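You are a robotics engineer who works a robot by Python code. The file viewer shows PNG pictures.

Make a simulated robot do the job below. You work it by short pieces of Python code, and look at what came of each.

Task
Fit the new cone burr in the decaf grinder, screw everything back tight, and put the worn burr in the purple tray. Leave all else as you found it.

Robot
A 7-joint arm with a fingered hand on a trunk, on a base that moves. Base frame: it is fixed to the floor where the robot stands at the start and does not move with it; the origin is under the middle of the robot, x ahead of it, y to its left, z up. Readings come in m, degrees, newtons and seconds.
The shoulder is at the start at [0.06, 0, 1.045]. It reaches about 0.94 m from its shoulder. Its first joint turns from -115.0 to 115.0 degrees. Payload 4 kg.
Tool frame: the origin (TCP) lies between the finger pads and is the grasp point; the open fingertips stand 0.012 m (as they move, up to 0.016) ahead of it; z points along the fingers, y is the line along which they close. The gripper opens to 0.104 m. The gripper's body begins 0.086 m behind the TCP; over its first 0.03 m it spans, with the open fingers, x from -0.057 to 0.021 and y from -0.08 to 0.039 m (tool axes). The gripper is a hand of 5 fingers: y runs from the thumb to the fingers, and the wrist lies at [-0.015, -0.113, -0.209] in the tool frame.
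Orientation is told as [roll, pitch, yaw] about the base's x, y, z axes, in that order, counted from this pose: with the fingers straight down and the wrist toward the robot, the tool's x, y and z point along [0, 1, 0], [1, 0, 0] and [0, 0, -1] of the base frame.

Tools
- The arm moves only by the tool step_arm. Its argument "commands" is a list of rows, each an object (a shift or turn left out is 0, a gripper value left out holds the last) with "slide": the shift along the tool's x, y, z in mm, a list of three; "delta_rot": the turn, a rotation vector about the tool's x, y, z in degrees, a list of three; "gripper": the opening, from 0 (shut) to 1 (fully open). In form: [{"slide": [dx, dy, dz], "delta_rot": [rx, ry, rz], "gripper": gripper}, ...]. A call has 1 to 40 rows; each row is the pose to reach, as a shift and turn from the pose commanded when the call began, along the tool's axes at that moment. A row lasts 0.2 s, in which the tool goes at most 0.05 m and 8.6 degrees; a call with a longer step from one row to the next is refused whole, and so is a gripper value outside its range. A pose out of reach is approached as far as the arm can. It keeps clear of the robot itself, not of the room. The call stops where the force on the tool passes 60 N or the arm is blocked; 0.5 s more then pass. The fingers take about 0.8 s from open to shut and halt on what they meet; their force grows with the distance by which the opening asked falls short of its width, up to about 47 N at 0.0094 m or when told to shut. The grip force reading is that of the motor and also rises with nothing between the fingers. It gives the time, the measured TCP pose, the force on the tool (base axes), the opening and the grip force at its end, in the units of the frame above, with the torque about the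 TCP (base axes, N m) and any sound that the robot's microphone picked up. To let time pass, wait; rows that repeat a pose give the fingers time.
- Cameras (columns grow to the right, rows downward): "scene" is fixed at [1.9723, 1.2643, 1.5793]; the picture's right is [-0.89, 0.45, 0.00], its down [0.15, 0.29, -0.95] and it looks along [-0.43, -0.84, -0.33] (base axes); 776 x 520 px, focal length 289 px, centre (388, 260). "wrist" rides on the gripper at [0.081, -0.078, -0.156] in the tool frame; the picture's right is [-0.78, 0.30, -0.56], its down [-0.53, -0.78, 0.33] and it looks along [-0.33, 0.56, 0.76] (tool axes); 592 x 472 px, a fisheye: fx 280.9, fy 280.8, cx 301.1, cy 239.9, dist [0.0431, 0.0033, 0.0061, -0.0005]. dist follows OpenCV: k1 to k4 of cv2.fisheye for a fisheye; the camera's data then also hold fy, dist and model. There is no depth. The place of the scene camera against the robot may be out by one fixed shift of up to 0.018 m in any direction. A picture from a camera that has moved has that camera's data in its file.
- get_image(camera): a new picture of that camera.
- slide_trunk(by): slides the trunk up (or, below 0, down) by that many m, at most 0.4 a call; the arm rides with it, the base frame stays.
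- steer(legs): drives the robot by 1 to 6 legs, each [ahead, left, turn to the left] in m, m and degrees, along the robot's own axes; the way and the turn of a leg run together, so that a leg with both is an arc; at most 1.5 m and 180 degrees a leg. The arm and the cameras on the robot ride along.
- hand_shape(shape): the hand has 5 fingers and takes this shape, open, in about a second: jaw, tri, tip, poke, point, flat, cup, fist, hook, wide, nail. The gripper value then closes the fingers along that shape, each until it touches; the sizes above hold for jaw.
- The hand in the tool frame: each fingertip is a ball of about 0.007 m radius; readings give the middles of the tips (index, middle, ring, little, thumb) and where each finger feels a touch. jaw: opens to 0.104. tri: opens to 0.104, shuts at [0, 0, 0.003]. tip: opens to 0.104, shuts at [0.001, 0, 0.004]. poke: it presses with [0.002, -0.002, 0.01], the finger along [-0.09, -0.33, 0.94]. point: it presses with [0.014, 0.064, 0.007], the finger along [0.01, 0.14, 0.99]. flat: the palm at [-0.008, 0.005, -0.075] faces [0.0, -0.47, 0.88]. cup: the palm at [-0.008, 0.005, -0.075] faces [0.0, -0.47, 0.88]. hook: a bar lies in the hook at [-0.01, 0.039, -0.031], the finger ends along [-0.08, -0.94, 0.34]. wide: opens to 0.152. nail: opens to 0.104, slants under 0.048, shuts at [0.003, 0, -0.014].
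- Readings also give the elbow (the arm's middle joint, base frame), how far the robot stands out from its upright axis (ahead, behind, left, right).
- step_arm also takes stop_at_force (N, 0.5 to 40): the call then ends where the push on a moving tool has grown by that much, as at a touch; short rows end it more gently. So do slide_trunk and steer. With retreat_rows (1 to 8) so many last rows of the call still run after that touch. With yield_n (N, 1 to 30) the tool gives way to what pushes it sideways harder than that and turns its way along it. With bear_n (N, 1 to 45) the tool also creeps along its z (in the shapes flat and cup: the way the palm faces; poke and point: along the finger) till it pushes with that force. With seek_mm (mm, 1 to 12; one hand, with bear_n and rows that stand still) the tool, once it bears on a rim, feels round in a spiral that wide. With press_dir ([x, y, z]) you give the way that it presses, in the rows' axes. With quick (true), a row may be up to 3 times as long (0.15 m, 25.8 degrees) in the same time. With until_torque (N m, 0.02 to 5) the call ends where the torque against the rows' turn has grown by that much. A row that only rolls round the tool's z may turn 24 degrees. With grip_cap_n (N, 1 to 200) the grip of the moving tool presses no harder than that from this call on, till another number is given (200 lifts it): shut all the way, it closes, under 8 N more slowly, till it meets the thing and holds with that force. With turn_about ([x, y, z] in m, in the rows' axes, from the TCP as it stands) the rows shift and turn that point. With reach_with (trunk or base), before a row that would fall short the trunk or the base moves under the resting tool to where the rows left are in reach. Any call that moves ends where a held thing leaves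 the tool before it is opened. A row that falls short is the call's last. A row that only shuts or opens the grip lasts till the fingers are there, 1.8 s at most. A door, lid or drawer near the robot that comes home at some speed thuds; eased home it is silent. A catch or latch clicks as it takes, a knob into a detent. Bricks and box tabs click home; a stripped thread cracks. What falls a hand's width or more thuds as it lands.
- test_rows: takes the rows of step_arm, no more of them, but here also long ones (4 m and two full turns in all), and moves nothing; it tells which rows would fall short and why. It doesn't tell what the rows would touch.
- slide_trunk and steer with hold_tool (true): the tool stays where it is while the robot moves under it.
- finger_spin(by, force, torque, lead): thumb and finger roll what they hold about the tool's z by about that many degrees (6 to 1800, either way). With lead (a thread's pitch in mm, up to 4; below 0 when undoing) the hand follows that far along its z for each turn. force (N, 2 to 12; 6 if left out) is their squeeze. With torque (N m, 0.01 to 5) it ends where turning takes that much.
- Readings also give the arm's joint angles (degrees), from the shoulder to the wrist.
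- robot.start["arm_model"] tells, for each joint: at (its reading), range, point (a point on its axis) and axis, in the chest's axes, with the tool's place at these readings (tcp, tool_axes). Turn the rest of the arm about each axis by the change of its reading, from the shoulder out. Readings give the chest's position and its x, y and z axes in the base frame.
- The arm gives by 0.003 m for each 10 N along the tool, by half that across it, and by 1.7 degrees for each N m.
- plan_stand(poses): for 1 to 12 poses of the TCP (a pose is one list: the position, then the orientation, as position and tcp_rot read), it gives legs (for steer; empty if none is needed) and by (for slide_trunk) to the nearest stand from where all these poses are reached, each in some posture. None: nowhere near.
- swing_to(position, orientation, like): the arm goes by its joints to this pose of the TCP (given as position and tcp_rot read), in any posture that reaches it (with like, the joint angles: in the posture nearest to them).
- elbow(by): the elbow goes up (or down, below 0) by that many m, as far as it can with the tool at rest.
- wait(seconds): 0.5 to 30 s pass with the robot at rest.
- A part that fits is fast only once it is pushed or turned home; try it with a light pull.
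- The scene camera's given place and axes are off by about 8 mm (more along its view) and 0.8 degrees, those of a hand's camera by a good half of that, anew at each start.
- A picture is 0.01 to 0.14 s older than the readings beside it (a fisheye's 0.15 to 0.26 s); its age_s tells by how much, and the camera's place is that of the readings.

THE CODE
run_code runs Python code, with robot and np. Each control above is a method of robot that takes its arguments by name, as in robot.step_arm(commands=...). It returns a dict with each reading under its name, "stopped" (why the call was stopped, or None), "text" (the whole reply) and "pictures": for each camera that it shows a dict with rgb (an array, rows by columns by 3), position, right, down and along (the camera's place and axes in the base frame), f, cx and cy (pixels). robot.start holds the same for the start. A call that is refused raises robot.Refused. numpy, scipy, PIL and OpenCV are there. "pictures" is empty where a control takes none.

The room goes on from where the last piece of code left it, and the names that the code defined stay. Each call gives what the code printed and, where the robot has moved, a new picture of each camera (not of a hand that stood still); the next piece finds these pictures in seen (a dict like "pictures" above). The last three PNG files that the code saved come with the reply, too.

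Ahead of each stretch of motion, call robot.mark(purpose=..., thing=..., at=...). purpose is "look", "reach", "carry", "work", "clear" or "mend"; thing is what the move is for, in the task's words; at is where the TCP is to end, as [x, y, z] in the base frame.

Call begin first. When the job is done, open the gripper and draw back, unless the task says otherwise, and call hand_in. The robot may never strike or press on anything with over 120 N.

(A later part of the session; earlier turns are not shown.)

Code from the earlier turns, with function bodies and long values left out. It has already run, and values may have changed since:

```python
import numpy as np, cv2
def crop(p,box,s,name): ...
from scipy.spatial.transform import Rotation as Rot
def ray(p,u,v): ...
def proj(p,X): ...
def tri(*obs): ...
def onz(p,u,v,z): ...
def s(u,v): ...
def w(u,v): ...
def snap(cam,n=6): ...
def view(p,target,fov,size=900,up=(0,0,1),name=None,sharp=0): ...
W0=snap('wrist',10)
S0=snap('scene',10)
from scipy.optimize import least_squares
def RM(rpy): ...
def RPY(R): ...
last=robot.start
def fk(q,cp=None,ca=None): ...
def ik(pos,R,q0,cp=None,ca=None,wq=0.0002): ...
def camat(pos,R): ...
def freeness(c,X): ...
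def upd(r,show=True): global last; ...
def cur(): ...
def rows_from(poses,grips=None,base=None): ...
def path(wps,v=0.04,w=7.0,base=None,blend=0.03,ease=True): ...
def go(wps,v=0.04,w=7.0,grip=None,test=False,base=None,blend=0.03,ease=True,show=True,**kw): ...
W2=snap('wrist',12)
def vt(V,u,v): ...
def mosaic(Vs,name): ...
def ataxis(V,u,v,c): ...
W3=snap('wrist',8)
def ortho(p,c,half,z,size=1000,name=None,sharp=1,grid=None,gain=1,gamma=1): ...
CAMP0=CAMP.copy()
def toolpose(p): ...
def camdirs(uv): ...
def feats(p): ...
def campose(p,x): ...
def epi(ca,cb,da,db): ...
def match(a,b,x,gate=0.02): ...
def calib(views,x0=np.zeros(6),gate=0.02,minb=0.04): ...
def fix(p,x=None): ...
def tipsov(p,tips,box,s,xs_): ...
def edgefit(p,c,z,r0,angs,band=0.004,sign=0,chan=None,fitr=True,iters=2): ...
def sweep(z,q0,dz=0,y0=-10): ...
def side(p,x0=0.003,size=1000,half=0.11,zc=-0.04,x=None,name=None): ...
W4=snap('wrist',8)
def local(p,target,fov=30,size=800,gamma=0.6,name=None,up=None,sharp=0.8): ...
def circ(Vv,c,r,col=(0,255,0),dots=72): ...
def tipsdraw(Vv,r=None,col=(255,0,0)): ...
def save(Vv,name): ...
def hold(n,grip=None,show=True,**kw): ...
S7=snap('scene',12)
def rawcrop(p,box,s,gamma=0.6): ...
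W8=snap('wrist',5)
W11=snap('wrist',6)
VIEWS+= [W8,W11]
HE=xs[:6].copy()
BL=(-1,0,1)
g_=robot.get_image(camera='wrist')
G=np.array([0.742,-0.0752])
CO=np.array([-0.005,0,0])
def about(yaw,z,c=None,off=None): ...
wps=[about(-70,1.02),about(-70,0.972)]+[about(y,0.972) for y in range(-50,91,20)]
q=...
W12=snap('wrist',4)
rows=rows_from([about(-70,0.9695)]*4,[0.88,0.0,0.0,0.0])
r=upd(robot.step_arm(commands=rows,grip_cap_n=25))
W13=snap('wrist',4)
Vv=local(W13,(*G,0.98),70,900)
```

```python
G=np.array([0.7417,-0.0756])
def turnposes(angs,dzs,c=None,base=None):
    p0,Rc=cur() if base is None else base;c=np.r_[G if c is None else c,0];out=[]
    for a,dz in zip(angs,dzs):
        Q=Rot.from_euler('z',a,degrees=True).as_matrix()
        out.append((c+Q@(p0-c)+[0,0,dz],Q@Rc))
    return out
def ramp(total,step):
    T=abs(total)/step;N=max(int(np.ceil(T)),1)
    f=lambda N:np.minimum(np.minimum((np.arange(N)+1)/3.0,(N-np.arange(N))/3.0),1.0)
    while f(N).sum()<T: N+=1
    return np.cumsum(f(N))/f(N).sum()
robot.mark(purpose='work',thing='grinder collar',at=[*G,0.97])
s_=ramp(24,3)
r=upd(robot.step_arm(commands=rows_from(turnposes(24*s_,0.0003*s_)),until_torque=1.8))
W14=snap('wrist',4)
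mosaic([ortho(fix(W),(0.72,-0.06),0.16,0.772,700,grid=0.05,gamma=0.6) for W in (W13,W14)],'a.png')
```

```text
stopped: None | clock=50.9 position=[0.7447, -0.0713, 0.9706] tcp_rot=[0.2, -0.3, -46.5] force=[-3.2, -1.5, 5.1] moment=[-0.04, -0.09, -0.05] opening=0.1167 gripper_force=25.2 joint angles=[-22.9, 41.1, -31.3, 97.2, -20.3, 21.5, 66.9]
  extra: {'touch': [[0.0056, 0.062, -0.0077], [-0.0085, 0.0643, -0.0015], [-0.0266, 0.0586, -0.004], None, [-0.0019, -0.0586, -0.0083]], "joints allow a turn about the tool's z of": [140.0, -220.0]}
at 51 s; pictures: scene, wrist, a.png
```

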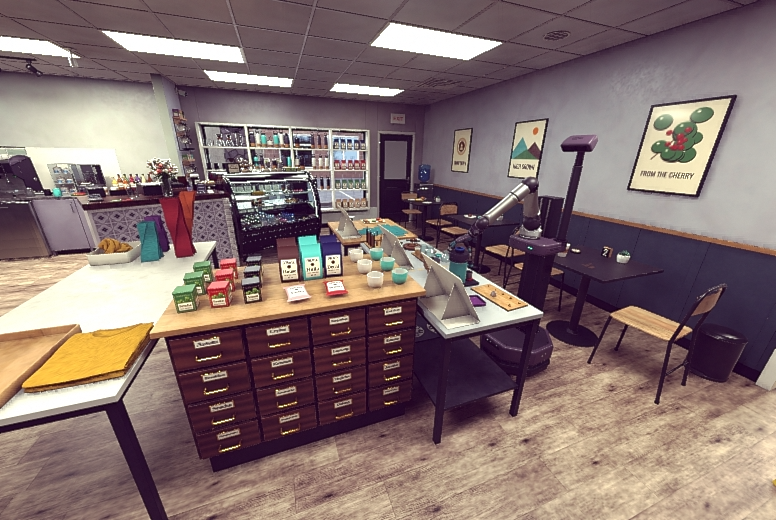

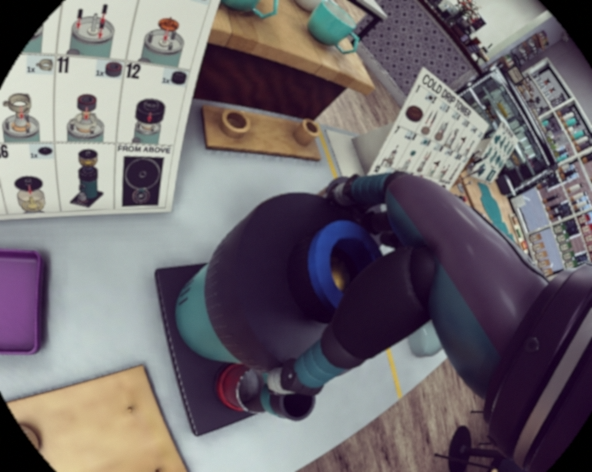

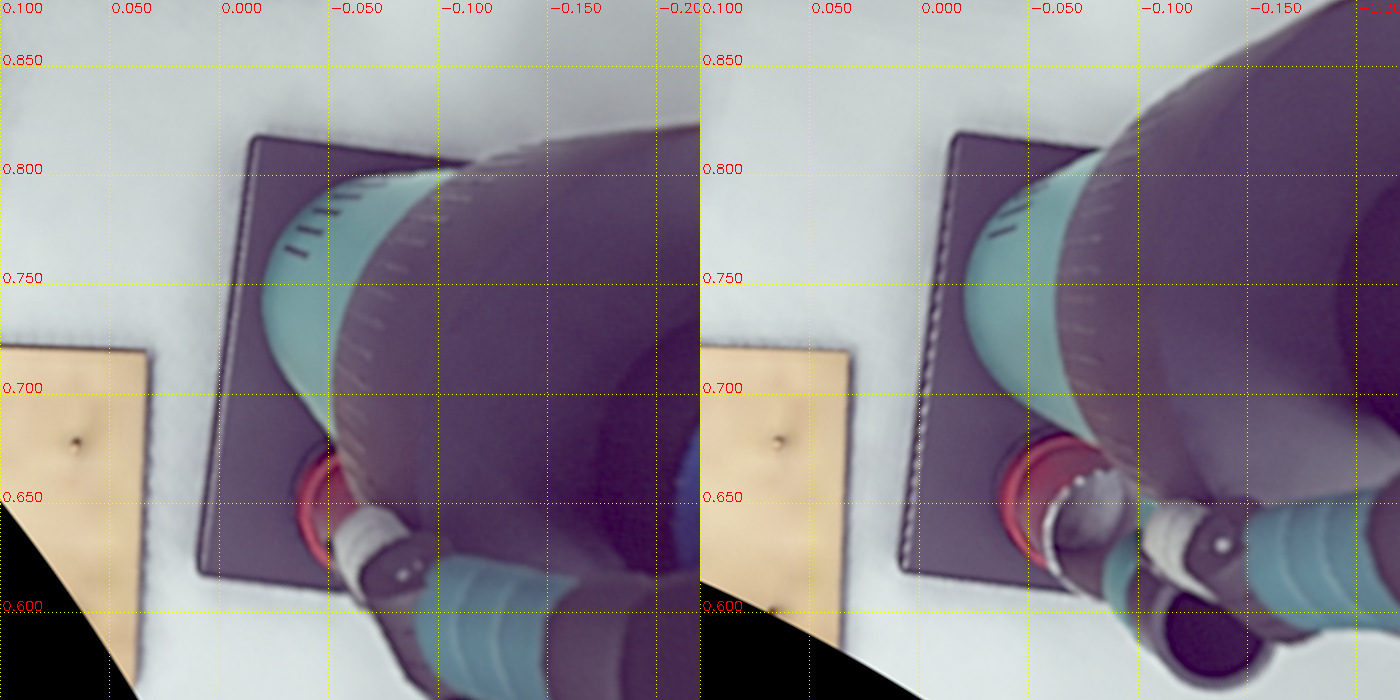

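```python
s_=ramp(136,6.5)
r=upd(robot.step_arm(commands=rows_from(turnposes(136*s_,0.0025*s_)),until_torque=1.0))
W15=snap('wrist',4)
def collar_rel(p):
    t,R=toolpose(p);q=fix(p)
    return q
TOT=160
mosaic([local(W,(*G,0.94),50,700) for W in (W14,W15)],'a.png')
```

```text
stopped: None | clock=55.9 position=[0.7386, -0.0784, 0.9734] tcp_rot=[0.3, -0.4, 89.7] force=[6.9, -1.8, 1.1] moment=[-0.06, 0.08, -0.12] opening=0.1171 gripper_force=24.8 joint angles=[50.4, 77.6, 77.1, 64.4, -35.8, 78.0, -83.9]
  extra: {'touch': [[0.0058, 0.0619, -0.0065], [-0.0101, 0.0646, -0.002], [-0.0271, 0.0594, -0.0038], None, [0.0001, -0.0589, -0.0073]], "joints allow a turn about the tool's z of": [280.0, -90.0]}
at 56 s; pictures: scene, wrist, a.png
```

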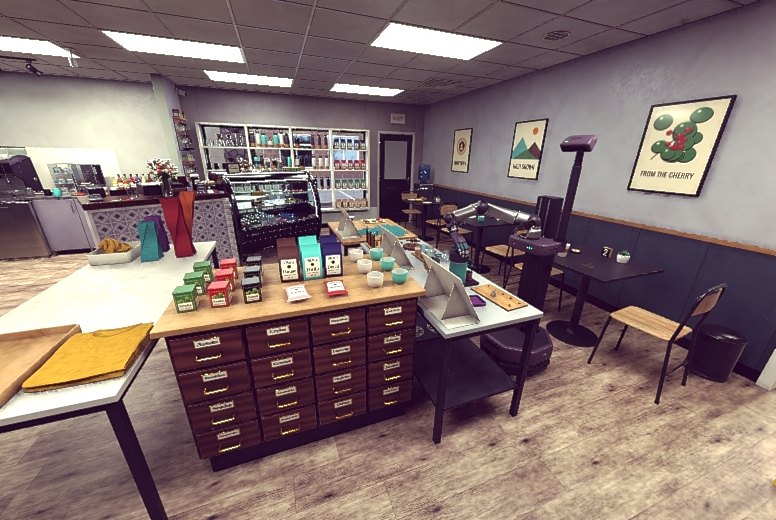

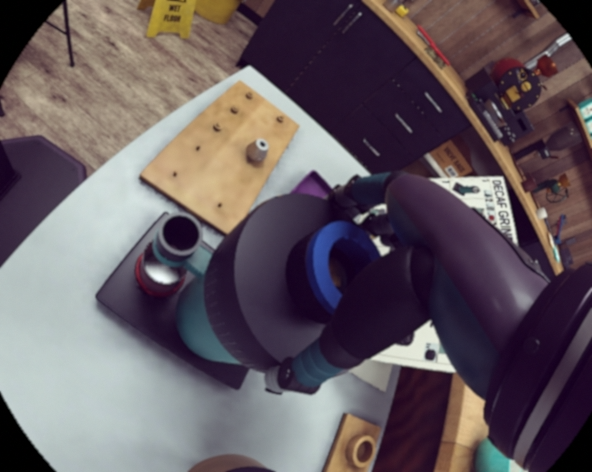

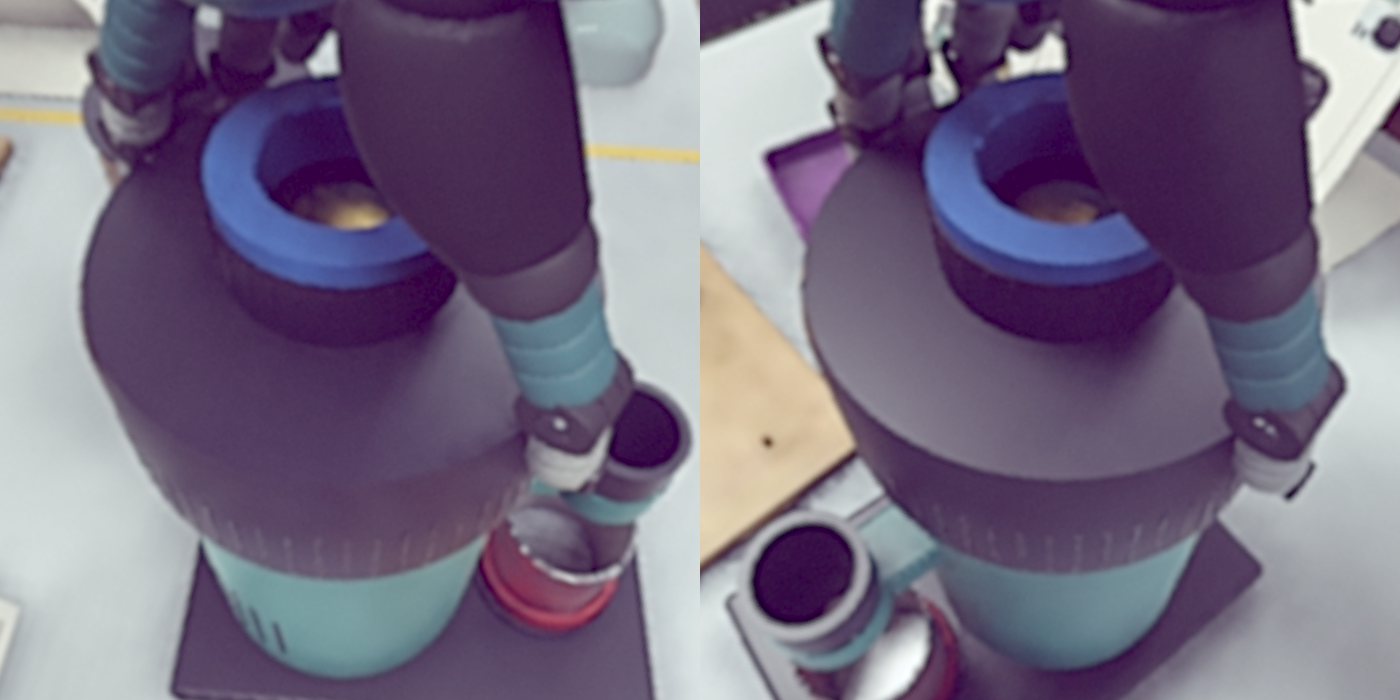

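```python
p0,Rc=cur()
r=go([(p0+[0,0,0.008],Rc)],v=0.002,ease=False,stop_at_force=6)
```

```text
stopped: stopped in row 4: the force on the tool changed by as much as was asked; the commanded pose now lies on the row's line, as far along as the tool got | clock=57.1 position=[0.7388, -0.0784, 0.9736] tcp_rot=[0.3, -0.3, 90.0] force=[5.9, -0.8, -1.8] moment=[-0.09, 0.12, 0.06] opening=0.1168 gripper_force=24.9 joint angles=[50.2, 77.6, 77.0, 64.0, -35.7, 78.3, -84.2]
  extra: {'touch': [[0.0049, 0.0617, -0.0058], [-0.0098, 0.0644, -0.002], [-0.0269, 0.0586, -0.0036], None, [0.0, -0.0593, -0.0069]], "joints allow a turn about the tool's z of": [280.0, -80.0], 'stopped in row 4': "the force on the tool changed by as much as was asked; the commanded pose now lies on the row's line, as far along as the tool got"}
at 57 s; pictures: scene, wrist
```

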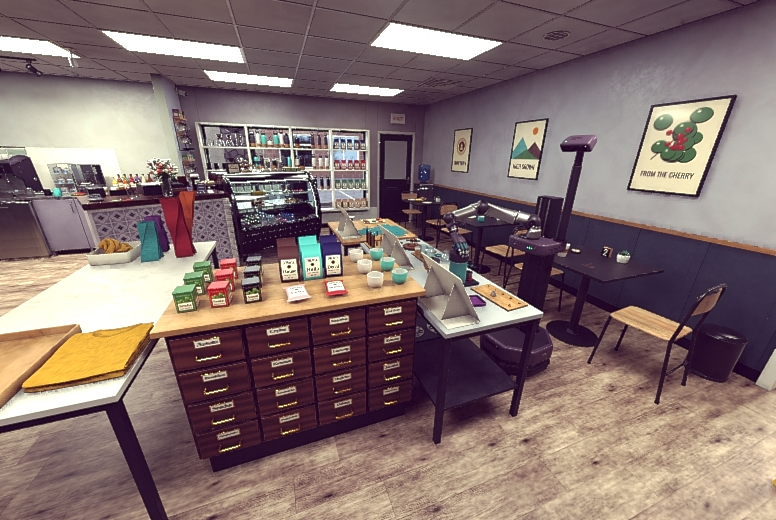

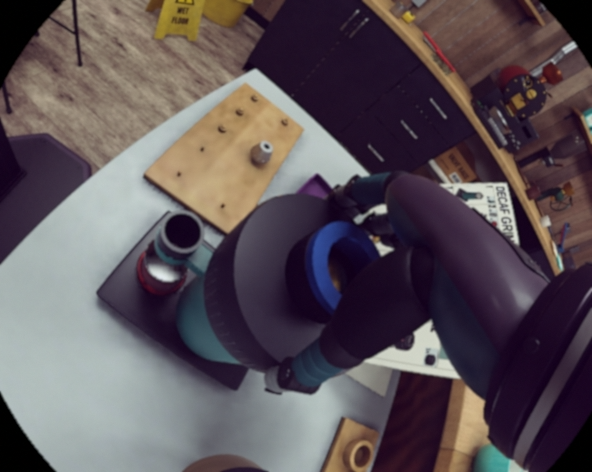

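```python
def yaw_now(): return last['tcp_rot'][2]
def rollback(yaw_to,z,opn=1.0,step=15,off=None):
    p0,Rc=cur();d=yaw_to-yaw_now()
    sh=Rc.T@(np.r_[G,z]-p0)*1000
    rows=[{'slide':[0,0,0],'gripper':opn},{'slide':(sh*0.5).tolist(),'delta_rot':[0,0,-np.sign(d)*2],'gripper':opn},{'slide':sh.tolist(),'delta_rot':[0,0,-np.sign(d)*8],'gripper':opn}]
    rest=d-np.sign(d)*8
    T=abs(rest)/step;N=int(np.ceil(T))
    f=lambda N:np.minimum((N-np.arange(N))/3.0,1.0)
    while f(N).sum()<T:N+=1
    for s in np.cumsum(f(N))/f(N).sum():
        rows.append({'slide':sh.tolist(),'delta_rot':[0,0,-(np.sign(d)*8+rest*s)],'gripper':opn})
    return upd(robot.step_arm(commands=rows))
CO=np.array([-0.002,0.0,0])
def regrip(yaw,z,cap=25,pre=0.88):
    rows=rows_from([about(yaw,z)]*3,[pre,0.0,0.0])
    return upd(robot.step_arm(commands=rows,grip_cap_n=cap))
robot.mark(purpose='work',thing='grinder collar',at=[*G,0.975])
r=rollback(-100,0.973)
r=regrip(-100,0.972)
```

```text
stopped: None | clock=62.8 position=[0.7375, -0.0755, 0.9736] tcp_rot=[-0.6, 0.4, -99.9] force=[1.0, -0.1, 0.3] moment=[-0.03, 0.03, -0.01] opening=0.1521 gripper_force=0.1 joint angles=[-16.3, 49.9, -20.8, 75.5, -21.8, 66.4, 111.8]
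  extra: {"joints allow a turn about the tool's z of": [90.0, -270.0]}
stopped: None | clock=65.0 position=[0.744, -0.077, 0.9731] tcp_rot=[0.3, -0.2, -100.0] force=[-2.7, -3.5, 6.4] moment=[0.14, -0.08, 0.04] opening=0.1127 gripper_force=24.5 joint angles=[-16.4, 50.6, -21.1, 74.6, -22.0, 66.1, 112.4]
  extra: {'mean force': [-1.49, -3.85, 5.76], 'touch': [[0.0054, 0.0599, -0.0069], [-0.0111, 0.0589, 0.0007], [-0.0252, 0.0552, -0.001], None, [0.0003, -0.0617, -0.0069]], "joints allow a turn about the tool's z of": [80.0, -270.0]}
at 65 s; pictures: scene, wrist
```

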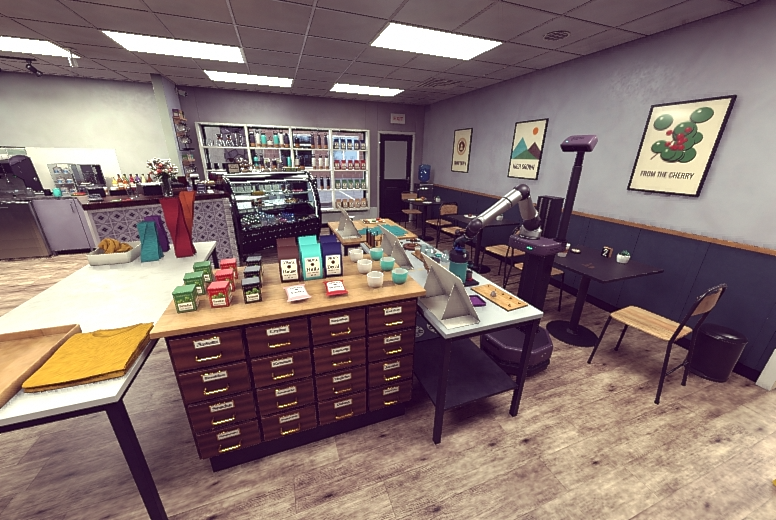

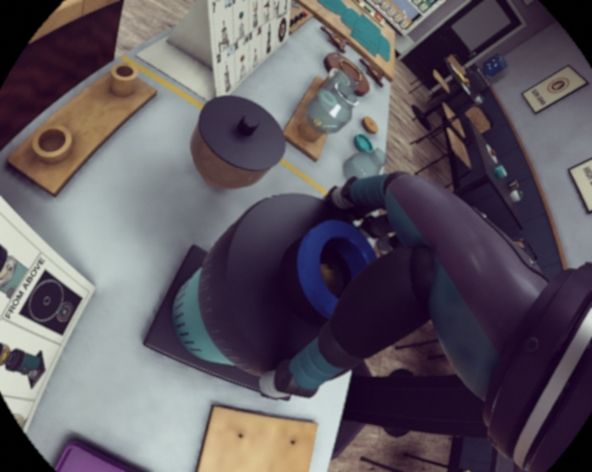

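```python
s_=ramp(200,8)
dz=0.0035*s_+0.0015*np.minimum(s_*8,1)
r=upd(robot.step_arm(commands=rows_from(turnposes(200*s_,dz)),until_torque=1.0));TOT+=200
p0,Rc=cur()
r=go([(p0+[0,0,0.008],Rc)],v=0.002,ease=False,stop_at_force=6)
```

```text
stopped: None | clock=70.8 position=[0.7402, -0.0738, 0.9768] tcp_rot=[0.7, -0.3, 99.8] force=[3.2, 0.9, -0.4] moment=[-0.16, 0.04, -0.05] opening=0.11 gripper_force=25.1 joint angles=[46.2, 80.3, 80.6, 58.1, -39.5, 87.6, -90.6]
  extra: {'touch': [[0.0046, 0.0583, -0.0035], [-0.0113, 0.0566, 0.0032], [-0.0254, 0.0543, 0.0], None, [-0.0002, -0.0636, -0.0043]], "joints allow a turn about the tool's z of": [280.0, -70.0]}
stopped: stopped in row 4: the force on the tool changed by as much as was asked; the commanded pose now lies on the row's line, as far along as the tool got | clock=72.2 position=[0.7397, -0.0735, 0.9772] tcp_rot=[0.7, 0.2, 100.1] force=[1.1, 2.6, -0.3] moment=[-0.33, 0.0, -0.04] opening=0.1081 gripper_force=25.3 joint angles=[45.9, 80.1, 80.3, 58.0, -39.6, 87.8, -90.8]
  extra: {'touch': [[0.0055, 0.0574, -0.0045], [-0.0114, 0.0557, 0.0035], [-0.0249, 0.0532, 0.0006], None, [-0.0008, -0.0652, -0.004]], "joints allow a turn about the tool's z of": [280.0, -70.0], 'stopped in row 4': "the force on the tool changed by as much as was asked; the commanded pose now lies on the row's line, as far along as the tool got"}
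at 72 s; pictures: scene, wrist
```

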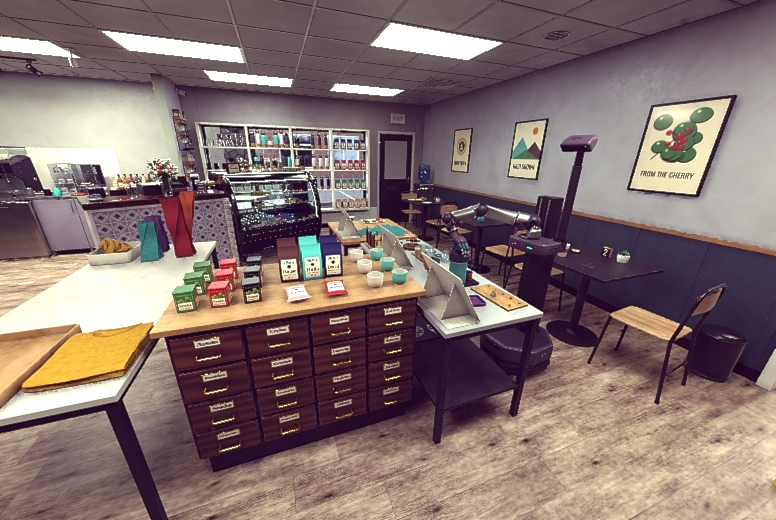

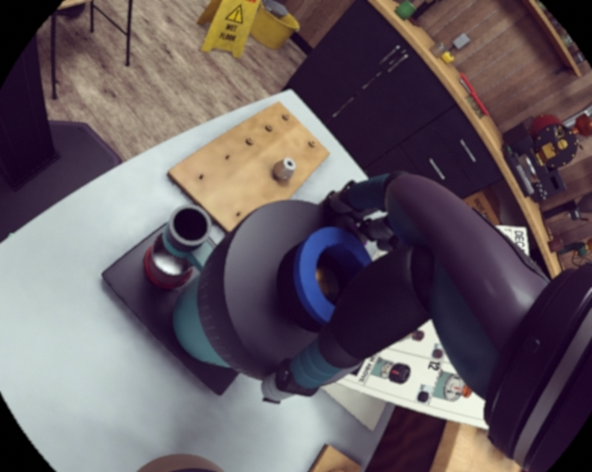

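```python
W16=snap('wrist',4);VIEWS+=[W13,W15,W16]
xs=calib([W0,W2,W3,W4,W8,W11,W13,W14,W15,W16],HE);HE=xs[:6].copy()
def camaz(p,c=None):
    d=fix(p)['position'][:2]-(G if c is None else c);return np.degrees(np.arctan2(d[1],d[0]))
for nm,W in [('W11',W11),('W12',W12),('W13',W13),('W14',W14),('W15',W15),('W16',W16)]:
    az=camaz(W);out=[]
    for z in (1.009,1.013):
        c,rr,e=edgefit(fix(W),G,z,0.0285,az+np.r_[-170:-85:4],band=0.003,chan=BL,sign=-1,fitr=False)
        c2,r2,e2=edgefit(fix(W),G,z,0.018,az+np.r_[-150:10:4],band=0.003,chan=(0,1,0),sign=1,fitr=False)
        out.append((z,c2,e2))
    u=np.array([np.cos(np.radians(az)),np.sin(np.radians(az))])
    a,b=(out[0][1]-G)@u,(out[1][1]-G)@u
    print(nm,round(az),out,'z at axis',round(1.009+0.004*a/(a-b),4))
mosaic([ortho(fix(W),G,0.04,1.011,500,grid=0.02,gamma=0.6) for W in (W13,W15,W16)],'a.png')
```

```text
[(1, 0, 93), (2, 0, 135), (2, 1, 235), (3, 0, 250), (3, 1, 230), (3, 2, 250), (4, 0, 45), (4, 1, 56), (4, 2, 245), (4, 3, 171), (5, 0, 54), (5, 1, 190), (5, 2, 250), (5, 3, 186), (5, 4, 250), (6, 1, 58), (6, 2, 67), (6, 3, 53), (6, 4, 49), (6, 5, 250), (7, 0, 31), (7, 1, 166), (7, 2, 200), (7, 3, 102), (7, 4, 185), (7, 5, 250), (7, 6, 250), (8, 0, 47), (8, 3, 19), (9, 0, 20), (9, 1, 8), (9, 2, 8), (9, 3, 15), (9, 4, 14), (9, 5, 13), (9, 6, 9), (9, 7, 10)]
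mm [-2.7139 -4.8515  9.4791] deg [-0.0572  0.3602 -0.3246] sd [0.385  0.3097 0.8463] [0.044  0.0378 0.0467] med 0.32735369456160446
W11 88 [(1.009, array([ 0.7405, -0.0765]), 0.00023), (1.013, array([ 0.7402, -0.0744]), 0.00021)] z at axis 1.0108
W12 65 [(1.009, array([ 0.741 , -0.0753]), 0.00046), (1.013, array([ 0.7419, -0.072 ]), 0.00023)] z at axis 1.009
W13 66 [(1.009, array([ 0.7411, -0.0757]), 0.00044), (1.013, array([ 0.7422, -0.0716]), 0.00036)] z at axis 1.0094
W14 88 [(1.009, array([ 0.7426, -0.0776]), 0.00051), (1.013, array([ 0.742 , -0.0735]), 0.00036)] z at axis 1.0109
W15 -133 [(1.009, array([ 0.7464, -0.076 ]), 0.00012), (1.013, array([ 0.7444, -0.0792]), 0.00016)] z at axis 1.0122
W16 -125 [(1.009, array([ 0.7437, -0.0751]), 0.00023), (1.013, array([ 0.7422, -0.0786]), 0.0003)] z at axis 1.0107
at 72 s; pictures: a.png
```

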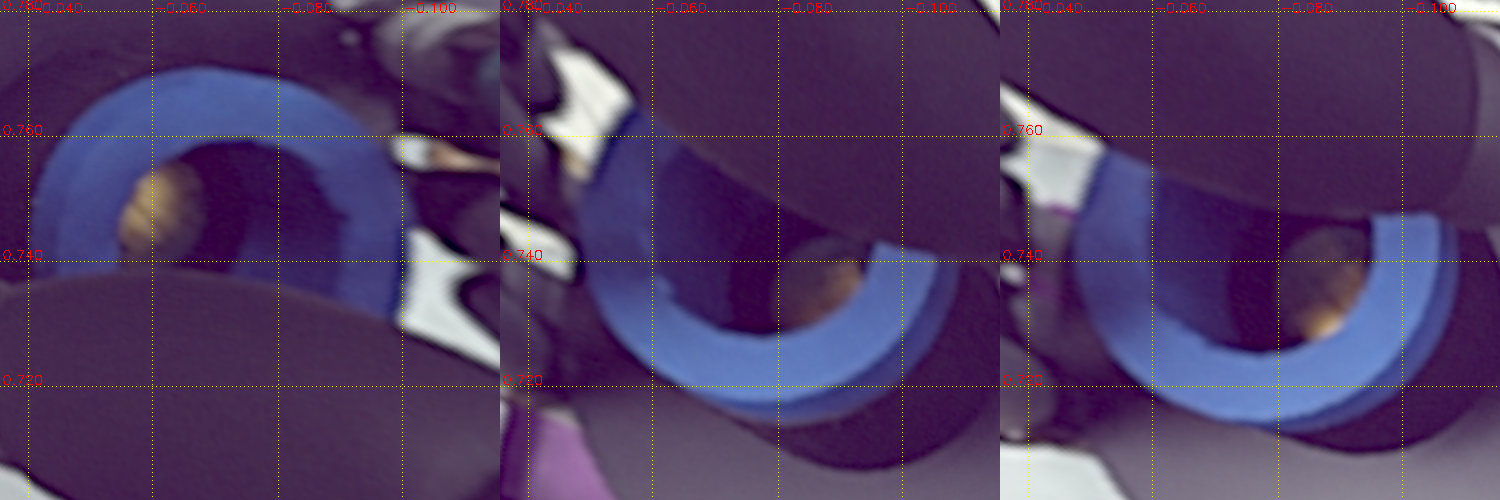

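```python
def collar_edge(S):
    f=S['fl'];a=f[255:269,452:464,1];out=[]
    for j in range(a.shape[1]):
        col=a[:,j];lo=col[1:4].mean();hi=col[-4:].mean();out.append(((hi-col[3:-3])/(hi-lo)).sum())
    return np.array(out)
S16=snap('scene',16)
for S in (S0,S7,S16): print(collar_edge(S).round(2),collar_edge(S).mean())
box=(440,235,485,285)
mosaic([rawcrop(S,box,14,0.7) for S in (S7,S16)],'a.png')
```

```text
[3.68 3.93 4.7  4.79 4.9  4.75 5.24 5.23 5.49 5.44 5.15 5.06] 4.862877
[3.68 3.95 4.72 4.8  4.9  4.75 5.28 5.26 5.49 5.45 5.13 5.02] 4.8690305
[3.5  3.68 4.09 3.97 4.48 4.08 4.75 4.73 4.74 4.73 4.42 5.24] 4.3676653
at 72 s; pictures: a.png
```

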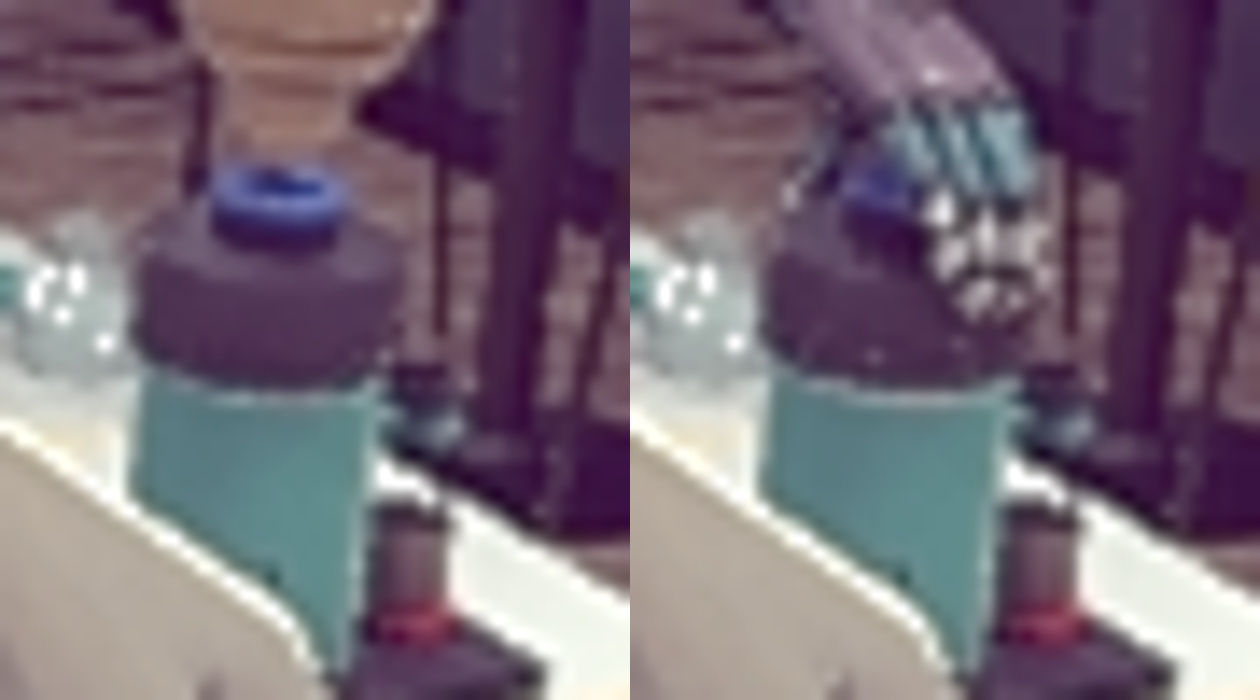

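```python
def undo_stroke(z,a0=-100,a1=100):
    global TOT
    rollback(a0,z+0.001)
    regrip(a0,z)
    d=a1-a0;s_=ramp(d,8)
    dz=0.003*d/360*s_+0.001*np.minimum(s_*8,1)
    r=upd(robot.step_arm(commands=rows_from(turnposes(d*s_,dz)),until_torque=1.0));TOT+=d
    p0,Rc=cur()
    r=go([(p0+[0,0,0.008],Rc)],v=0.002,ease=False,stop_at_force=6)
    print('TOT',TOT,'edge',collar_edge(snap('scene',8))[1:10].mean())
    return r
r=undo_stroke(0.972)
```

```text
stopped: None | clock=77.0 position=[0.7411, -0.076, 0.9729] tcp_rot=[-0.4, 0.4, -100.3] force=[0.7, -0.3, 0.2] moment=[-0.02, 0.0, 0.01] opening=0.1511 gripper_force=0.0 joint angles=[-10.3, 49.0, -10.9, 74.6, -29.5, 69.0, 116.5]
  extra: {"joints allow a turn about the tool's z of": [80.0, -270.0]}
stopped: None | clock=79.1 position=[0.7452, -0.0745, 0.972] tcp_rot=[0.1, 0.3, -99.6] force=[-0.2, 0.2, 3.2] moment=[0.11, 0.0, 0.07] opening=0.1174 gripper_force=24.8 joint angles=[-10.4, 49.1, -10.9, 74.4, -29.8, 68.4, 116.3]
  extra: {'mean force': [-0.14, -0.87, 1.9], 'touch': [[0.0062, 0.0615, -0.0085], [-0.0113, 0.0618, 0.0003], [-0.0255, 0.058, -0.0037], None, [0.0011, -0.0602, -0.0074]], "joints allow a turn about the tool's z of": [80.0, -270.0]}
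stopped: None | clock=84.9 position=[0.741, -0.0787, 0.9759] tcp_rot=[-0.3, 0.4, 99.9] force=[4.1, 1.5, 5.0] moment=[-0.05, 0.03, -0.05] opening=0.1129 gripper_force=24.7 joint angles=[46.9, 80.5, 81.5, 58.7, -40.9, 87.4, -90.7]
  extra: {'touch': [[0.0046, 0.062, -0.006], [-0.0107, 0.0621, 0.0009], [-0.0257, 0.0582, -0.0028], None, [-0.0011, -0.06, -0.0049]], "joints allow a turn about the tool's z of": [280.0, -70.0]}
stopped: stopped in row 4: the force on the tool changed by as much as was asked; the commanded pose now lies on the row's line, as far along as the tool got | clock=86.3 position=[0.7405, -0.0784, 0.9769] tcp_rot=[0.0, 0.6, 100.0] force=[3.7, 2.4, -1.8] moment=[-0.03, 0.04, -0.04] opening=0.1126 gripper_force=24.9 joint angles=[46.8, 80.3, 81.3, 58.6, -40.7, 87.6, -90.7]
  extra: {'touch': [[0.0046, 0.0616, -0.006], [-0.0108, 0.0618, 0.0], [-0.0265, 0.0583, -0.0032], None, [-0.0021, -0.0603, -0.005]], "joints allow a turn about the tool's z of": [290.0, -70.0], 'stopped in row 4': "the force on the tool changed by as much as was asked; the commanded pose now lies on the row's line, as far along as the tool got"}
TOT 560 edge 4.3533
at 86 s; pictures: scene, wrist
```

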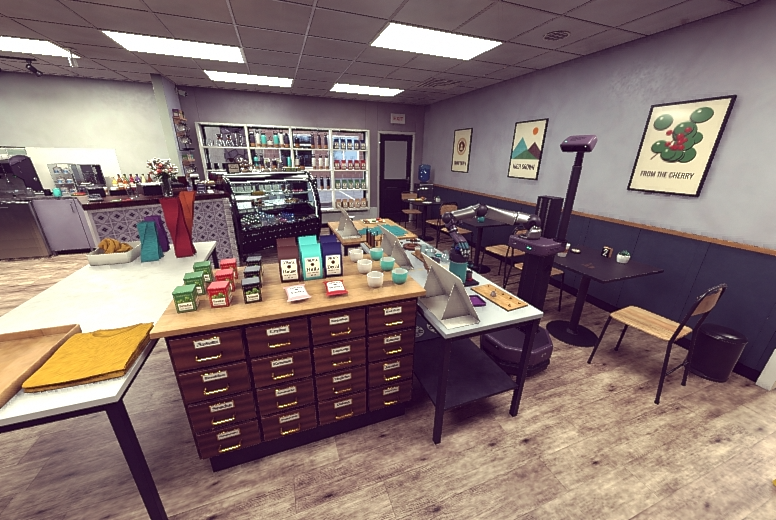

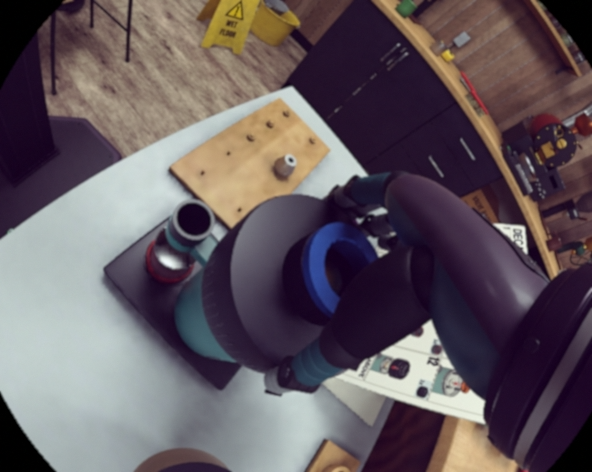

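```python
p0,Rc=cur()
r=go([(p0+[0.001,0.001,0.014],Rc)],v=0.002,ease=False,stop_at_force=6)
print('edge',collar_edge(snap('scene',8)).round(2))
```

```text
stopped: stopped in row 4: the force on the tool changed by as much as was asked; the commanded pose now lies on the row's line, as far along as the tool got | clock=87.6 position=[0.7406, -0.0781, 0.9772] tcp_rot=[0.0, 0.6, 100.2] force=[3.1, 3.6, -1.3] moment=[-0.02, 0.05, 0.05] opening=0.112 gripper_force=25.0 joint angles=[46.7, 80.2, 81.2, 58.5, -40.5, 87.7, -90.9]
  extra: {'touch': [[0.0048, 0.0608, -0.0044], [-0.0115, 0.0615, 0.0023], [-0.0265, 0.0578, -0.0032], None, [-0.0012, -0.0596, -0.004]], "joints allow a turn about the tool's z of": [290.0, -70.0], 'stopped in row 4': "the force on the tool changed by as much as was asked; the commanded pose now lies on the row's line, as far along as the tool got"}
edge [2.77 3.59 3.97 4.13 4.42 4.56 4.63 4.65 4.6  4.7  4.31 5.46]
at 88 s; pictures: scene, wrist
```

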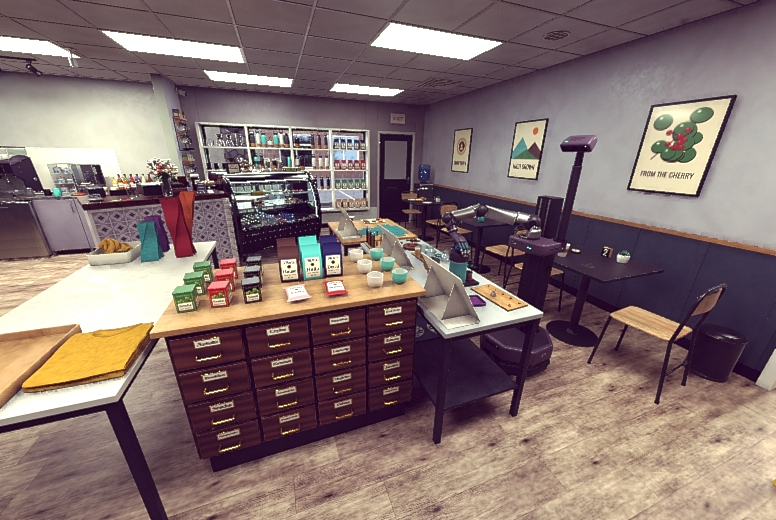

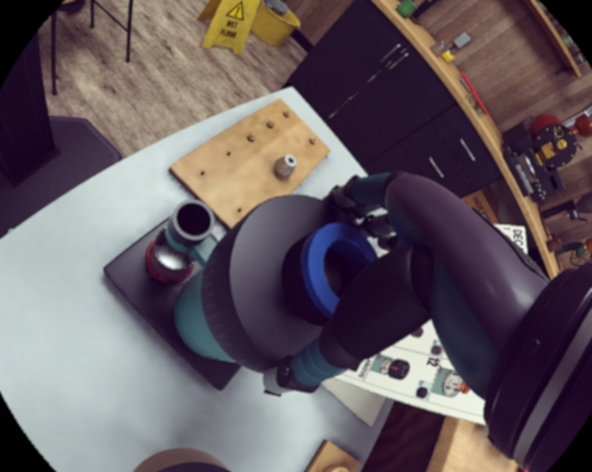

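```python
def gasket_z(W):
    az=camaz(W);out=[]
    for z in (1.011,1.015):
        c2,r2,e2=edgefit(fix(W),G,z,0.018,az+np.r_[-150:10:4],band=0.004,chan=(0,1,0),sign=1,fitr=False);out.append(c2)
    u=np.array([np.cos(np.radians(az)),np.sin(np.radians(az))]);a,b=(out[0]-G)@u,(out[1]-G)@u
    return round(1.011+0.004*a/(a-b),4)
print(gasket_z(W16),gasket_z(snap('wrist',4)))
def undo_stroke(z,a0=-100,a1=100):
    global TOT
    rollback(a0,z+0.001)
    regrip(a0,z)
    d=a1-a0;s_=ramp(d,8)
    dz=0.003*d/360*s_+0.002*np.minimum(s_*8,1)
    r=upd(robot.step_arm(commands=rows_from(turnposes(d*s_,dz)),until_torque=1.0));TOT+=d
    p0,Rc=cur()
    r=go([(p0+[0,0,0.012],Rc)],v=0.002,ease=False,stop_at_force=float(np.clip(r['force'][2]+7,4,14)))
    print('TOT',TOT,'edge',collar_edge(snap('scene',8))[1:10].mean(),gasket_z(snap('wrist',4)))
    return r
r=undo_stroke(0.974)
```

```text
1.0106 1.015
stopped: None | clock=93.2 position=[0.7399, -0.0757, 0.9743] tcp_rot=[-0.5, -0.9, -100.1] force=[-0.4, 0.7, 0.3] moment=[-0.02, -0.01, 0.0] opening=0.1519 gripper_force=0.1 joint angles=[-10.7, 48.9, -10.9, 74.8, -30.5, 69.4, 117.1]
  extra: {"joints allow a turn about the tool's z of": [80.0, -270.0]}
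stopped: None | clock=95.3 position=[0.7432, -0.0758, 0.9787] tcp_rot=[0.4, 0.1, -99.8] force=[-0.2, -0.3, 4.3] moment=[0.06, -0.04, 0.03] opening=0.1136 gripper_force=24.9 joint angles=[-10.3, 48.6, -10.7, 74.8, -30.2, 68.6, 116.8]
  extra: {'mean force': [-0.62, -1.09, 2.6], 'touch': [[0.0064, 0.0608, -0.0055], [-0.0097, 0.0602, 0.0031], [-0.0246, 0.0574, -0.0017], None, [0.0001, -0.0623, -0.0047]], "joints allow a turn about the tool's z of": [80.0, -270.0]}
stopped: None | clock=101.3 position=[0.7413, -0.0756, 0.9802] tcp_rot=[0.2, 0.5, 100.1] force=[3.3, 3.3, 2.2] moment=[-0.32, 0.02, -0.07] opening=0.1099 gripper_force=24.6 joint angles=[46.3, 79.7, 81.2, 58.0, -40.0, 88.1, -90.6]
  extra: {'touch': [[0.0042, 0.0602, -0.0026], [-0.0095, 0.0597, 0.0019], [-0.0257, 0.0553, -0.0019], None, [-0.0004, -0.0627, -0.0021]], "joints allow a turn about the tool's z of": [280.0, -70.0]}
stopped: stopped in row 6: the force on the tool changed by as much as was asked; the commanded pose now lies on the row's line, as far along as the tool got | clock=102.9 position=[0.7414, -0.0758, 0.9798] tcp_rot=[0.3, 0.7, 100.6] force=[3.1, 2.5, -2.4] moment=[-0.1, 0.03, -0.07] opening=0.1096 gripper_force=25.0 joint angles=[46.1, 80.4, 82.4, 57.8, -41.5, 88.9, -90.4]
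  extra: {'touch': [[0.0059, 0.0597, -0.004], [-0.0096, 0.06, 0.0019], [-0.0257, 0.0556, -0.0018], None, [-0.0009, -0.0622, -0.0017]], "joints allow a turn about the tool's z of": [280.0, -50.0], 'stopped in row 6': "the force on the tool changed by as much as was asked; the commanded pose now lies on the row's line, as far along as the tool got"}
TOT 760 edge 4.1215334 1.015
at 103 s; pictures: scene, wrist
```

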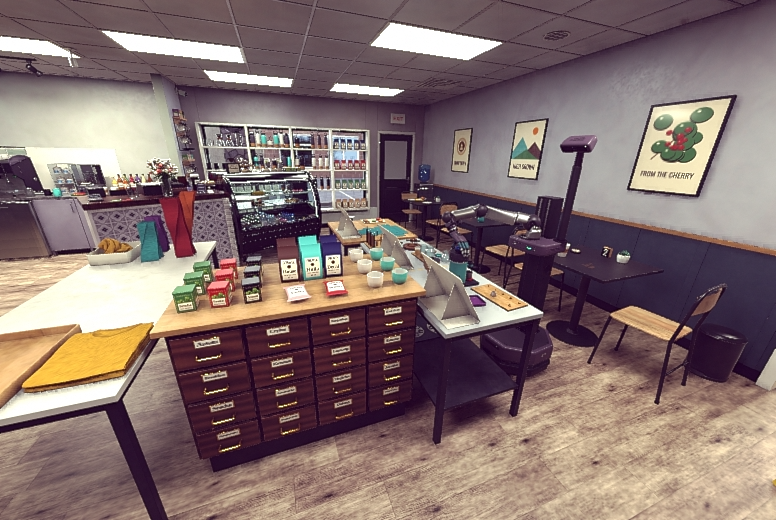

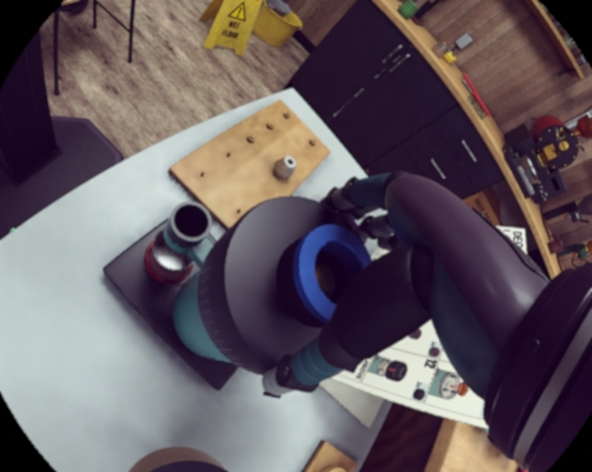

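```python
import re,time,ast
def cmdpose(n=8,verbose=False):
    rng=np.random.default_rng(1);D=[]
    rots=[(0,0,0),(0,0,180),(180,0,0),(0,180,0)]
    for i in range(n):
        sl=rng.uniform(-1,1,3)*(150 if i>=4 else 3);rv=np.array(rots[i%4],float)*0.995
        t=robot.test_rows(commands=[{'slide':sl.tolist(),'delta_rot':rv.tolist()}])['text']
        m=re.search(r'base frame\): (\[\[.*?\]\])',t)
        if m: D.append((sl/1000,Rot.from_rotvec(rv,degrees=True).as_matrix(),np.array(ast.literal_eval(m.group(1)))))
    p0,Rc=cur()
    def res(x):
        R=Rot.from_rotvec(x[3:6]).as_matrix()@Rc;T=x[6:].reshape(5,3)
        return np.concatenate([(x[:3]+(s+T@Q.T)@R.T-Y).ravel() for s,Q,Y in D])
    s=least_squares(res,np.r_[p0,0,0,0,np.array(last['fingertips']).ravel()])
    if verbose: print(len(D),'rms',s.fun.std())
    return s.x[:3],Rot.from_rotvec(s.x[3:6]).as_matrix()@Rc
t0=time.time();pc,Rc_=cmdpose(verbose=True);print(pc,RPY(Rc_),time.time()-t0)
print(last['position'],last['tcp_rot'])
```

```text
8 rms 0.00027027567733548105
[ 0.74   -0.0763  0.9814] [ 0.4231 -0.0259 99.964 ] 5.1510021686553955
[0.7414, -0.0758, 0.9798] [0.3, 0.7, 100.6]
at 103 s; pictures: scene, wrist
```

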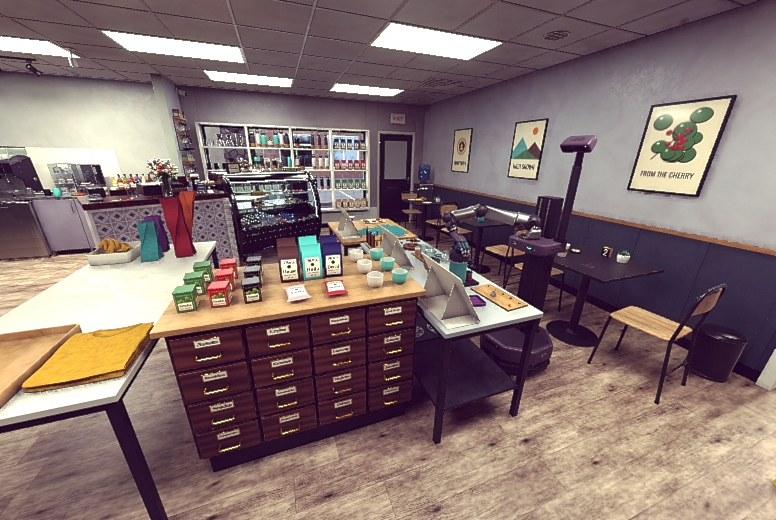

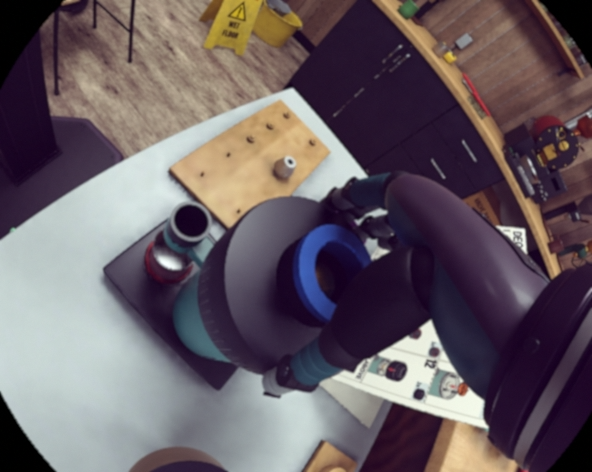

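```python
CMD=(pc,Rc_)
def cmd():
    global CMD
    if CMD is None: CMD=cmdpose()
    return CMD
def mv(poses,grips=None,show=True,**kw):
    global CMD
    b=cmd();rows=rows_from(poses,grips,b)
    r=upd(robot.step_arm(commands=rows,**kw),show)
    CMD=None if (r['stopped'] or 'bear_n' in kw or 'yield_n' in kw) else (np.array(poses[-1][0]),np.array(poses[-1][1]))
    return r
def go(wps,v=0.04,w=7.0,grip=None,blend=0.03,ease=True,tail=0,show=True,**kw):
    poses=path(wps,v,w,cmd(),blend,ease);N=len(poses)
    if grip is None: gr=None
    elif np.isscalar(grip): gr=[grip]*N
    else: gr=[grip[0] if i<grip[2]*N else grip[1] for i in range(N)]
    poses+=poses[-1:]*tail
    if gr: gr+=gr[-1:]*tail
    return mv(poses,gr,show,**kw)
def hold(n,grip=None,show=True,**kw): return mv([cmd()]*n,None if grip is None else [grip]*n,show,**kw)
def return_and_grip(yaw_to,z,opn=1.0,step=15,cap=25):
    p0,Rc=cmd();y0=RPY(Rc)[2];d=yaw_to-y0;sg=np.sign(d);c=np.r_[G,z]
    poses=[(p0,Rc),((p0+c)/2,RM((0,0,y0+2*sg))),(c,RM((0,0,y0+8*sg)))]
    rest=d-8*sg;T=abs(rest)/step;N=int(np.ceil(T))
    f=lambda N:np.minimum((N-np.arange(N))/3.0,1.0)
    while f(N).sum()<T:N+=1
    poses+=[(c,RM((0,0,y0+8*sg+rest*s))) for s in np.cumsum(f(N))/f(N).sum()]
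    gr=[opn]*len(poses);gr[-1]=0.9
    poses+=[about(yaw_to,z)]*3;gr+=[0.9,0,0]
    return mv(poses,gr,grip_cap_n=cap)
def undo_stroke(z,a0=-100,a1=100):
    global TOT
    return_and_grip(a0,z)
    d=a1-a0;s_=ramp(d,8)
    r=mv([about(a0+d*s,z+0.0025*d/360*s+0.0015*min(8*s,1)) for s in s_],until_torque=1.0);TOT+=d
    p0,Rc=cmd()
    r=go([(p0+[0,0,0.012],Rc)],v=0.002,ease=False,stop_at_force=float(np.clip(r['force'][2]+7,4,14)))
    print('TOT',TOT,'edge',collar_edge(snap('scene',8))[1:10].mean(),gasket_z(snap('wrist',4)))
    return r
r=undo_stroke(0.975)
```

```text
stopped: None | clock=110.3 position=[0.744, -0.0753, 0.9761] tcp_rot=[0.0, -0.3, -99.7] force=[-2.0, 3.5, 4.1] moment=[-0.15, -0.02, 0.02] opening=0.1182 gripper_force=15.6 joint angles=[-8.4, 48.5, -7.4, 74.3, -32.8, 70.0, 117.9]
  extra: {'mean force': [-0.43, 2.62, 2.24], 'touch': [[0.006, 0.0604, -0.0057], [-0.0103, 0.0605, 0.0006], [-0.0271, 0.0568, -0.0028], None, [0.001, -0.0613, -0.0062]], "joints allow a turn about the tool's z of": [80.0, -270.0]}
stopped: None | clock=116.2 position=[0.7411, -0.0784, 0.9807] tcp_rot=[0.0, 0.1, 99.7] force=[6.5, -0.9, 2.8] moment=[-0.1, 0.02, -0.07] opening=0.1147 gripper_force=25.0 joint angles=[46.6, 80.2, 82.0, 58.0, -40.7, 88.2, -90.1]
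  extra: {'touch': [[0.0047, 0.0624, -0.0039], [-0.011, 0.0621, -0.0008], [-0.0279, 0.0585, -0.003], None, [-0.0017, -0.0597, -0.0047]], "joints allow a turn about the tool's z of": [280.0, -70.0]}
stopped: stopped in row 6: the force on the tool changed by as much as was asked; the commanded pose now lies on the row's line, as far along as the tool got | clock=117.8 position=[0.7411, -0.0783, 0.9811] tcp_rot=[0.3, 0.3, 99.7] force=[8.0, 0.1, -1.2] moment=[-0.11, 0.03, -0.04] opening=0.1149 gripper_force=24.9 joint angles=[46.6, 81.2, 83.3, 58.0, -42.2, 88.8, -89.6]
  extra: {'touch': [[0.0051, 0.0615, -0.0034], [-0.0117, 0.0617, -0.0004], [-0.0277, 0.0576, -0.0016], None, [-0.0014, -0.0598, -0.0033]], "joints allow a turn about the tool's z of": [280.0, -70.0], 'stopped in row 6': "the force on the tool changed by as much as was asked; the commanded pose now lies on the row's line, as far along as the tool got"}
TOT 960 edge 3.893577 1.0157
at 118 s; pictures: scene, wrist
```

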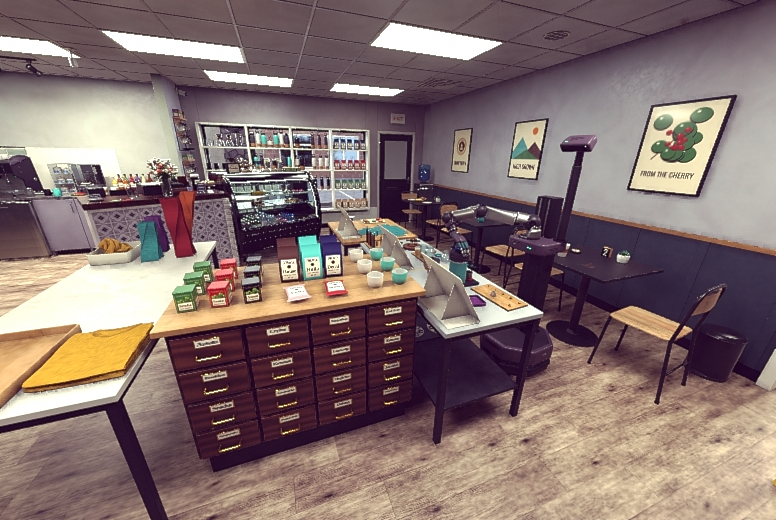

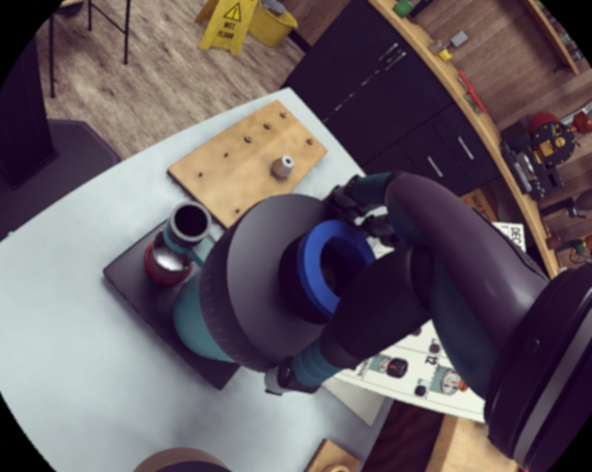

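```python
G=np.array([0.7425,-0.0756])
r=undo_stroke(0.9765)
```

```text
stopped: None | clock=125.3 position=[0.7452, -0.0755, 0.9783] tcp_rot=[-0.2, 0.3, -99.9] force=[-2.0, 1.3, 3.2] moment=[0.28, -0.11, 0.03] opening=0.117 gripper_force=24.4 joint angles=[-4.6, 48.4, -1.4, 74.1, -36.6, 71.5, 119.8]
  extra: {'mean force': [-1.49, 1.61, 2.71], 'touch': [[0.0063, 0.0626, -0.0062], [-0.0096, 0.0625, 0.0003], [-0.0256, 0.0566, -0.0024], None, [0.0011, -0.0602, -0.0049]], "joints allow a turn about the tool's z of": [80.0, -270.0]}
stopped: None | clock=131.2 position=[0.7417, -0.0777, 0.981] tcp_rot=[-0.2, -0.1, 100.2] force=[3.7, 0.8, 3.3] moment=[-0.2, 0.04, -0.08] opening=0.1151 gripper_force=25.2 joint angles=[46.7, 81.5, 83.5, 58.0, -42.3, 88.8, -90.3]
  extra: {'touch': [[0.0045, 0.0608, -0.0034], [-0.0099, 0.0619, 0.0003], [-0.0271, 0.0562, -0.0019], None, [-0.0006, -0.0597, -0.0048]], "joints allow a turn about the tool's z of": [280.0, -70.0]}
stopped: None | clock=133.2 position=[0.7409, -0.075, 0.9919] tcp_rot=[0.1, -0.3, 100.0] force=[-0.2, 1.6, -0.1] moment=[0.07, 0.0, 0.05] opening=0.0849 gripper_force=25.2 joint angles=[46.5, 80.6, 83.8, 57.7, -41.5, 89.4, -89.6]
  extra: {'touch': [[0.007, 0.0499, 0.0034], [-0.011, 0.0486, 0.0043], None, None, [-0.0006, -0.0411, -0.0047]], "joints allow a turn about the tool's z of": [280.0, -50.0]}
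TOT 1160 edge 1.2968897 1.0155
at 133 s; pictures: scene, wrist
```

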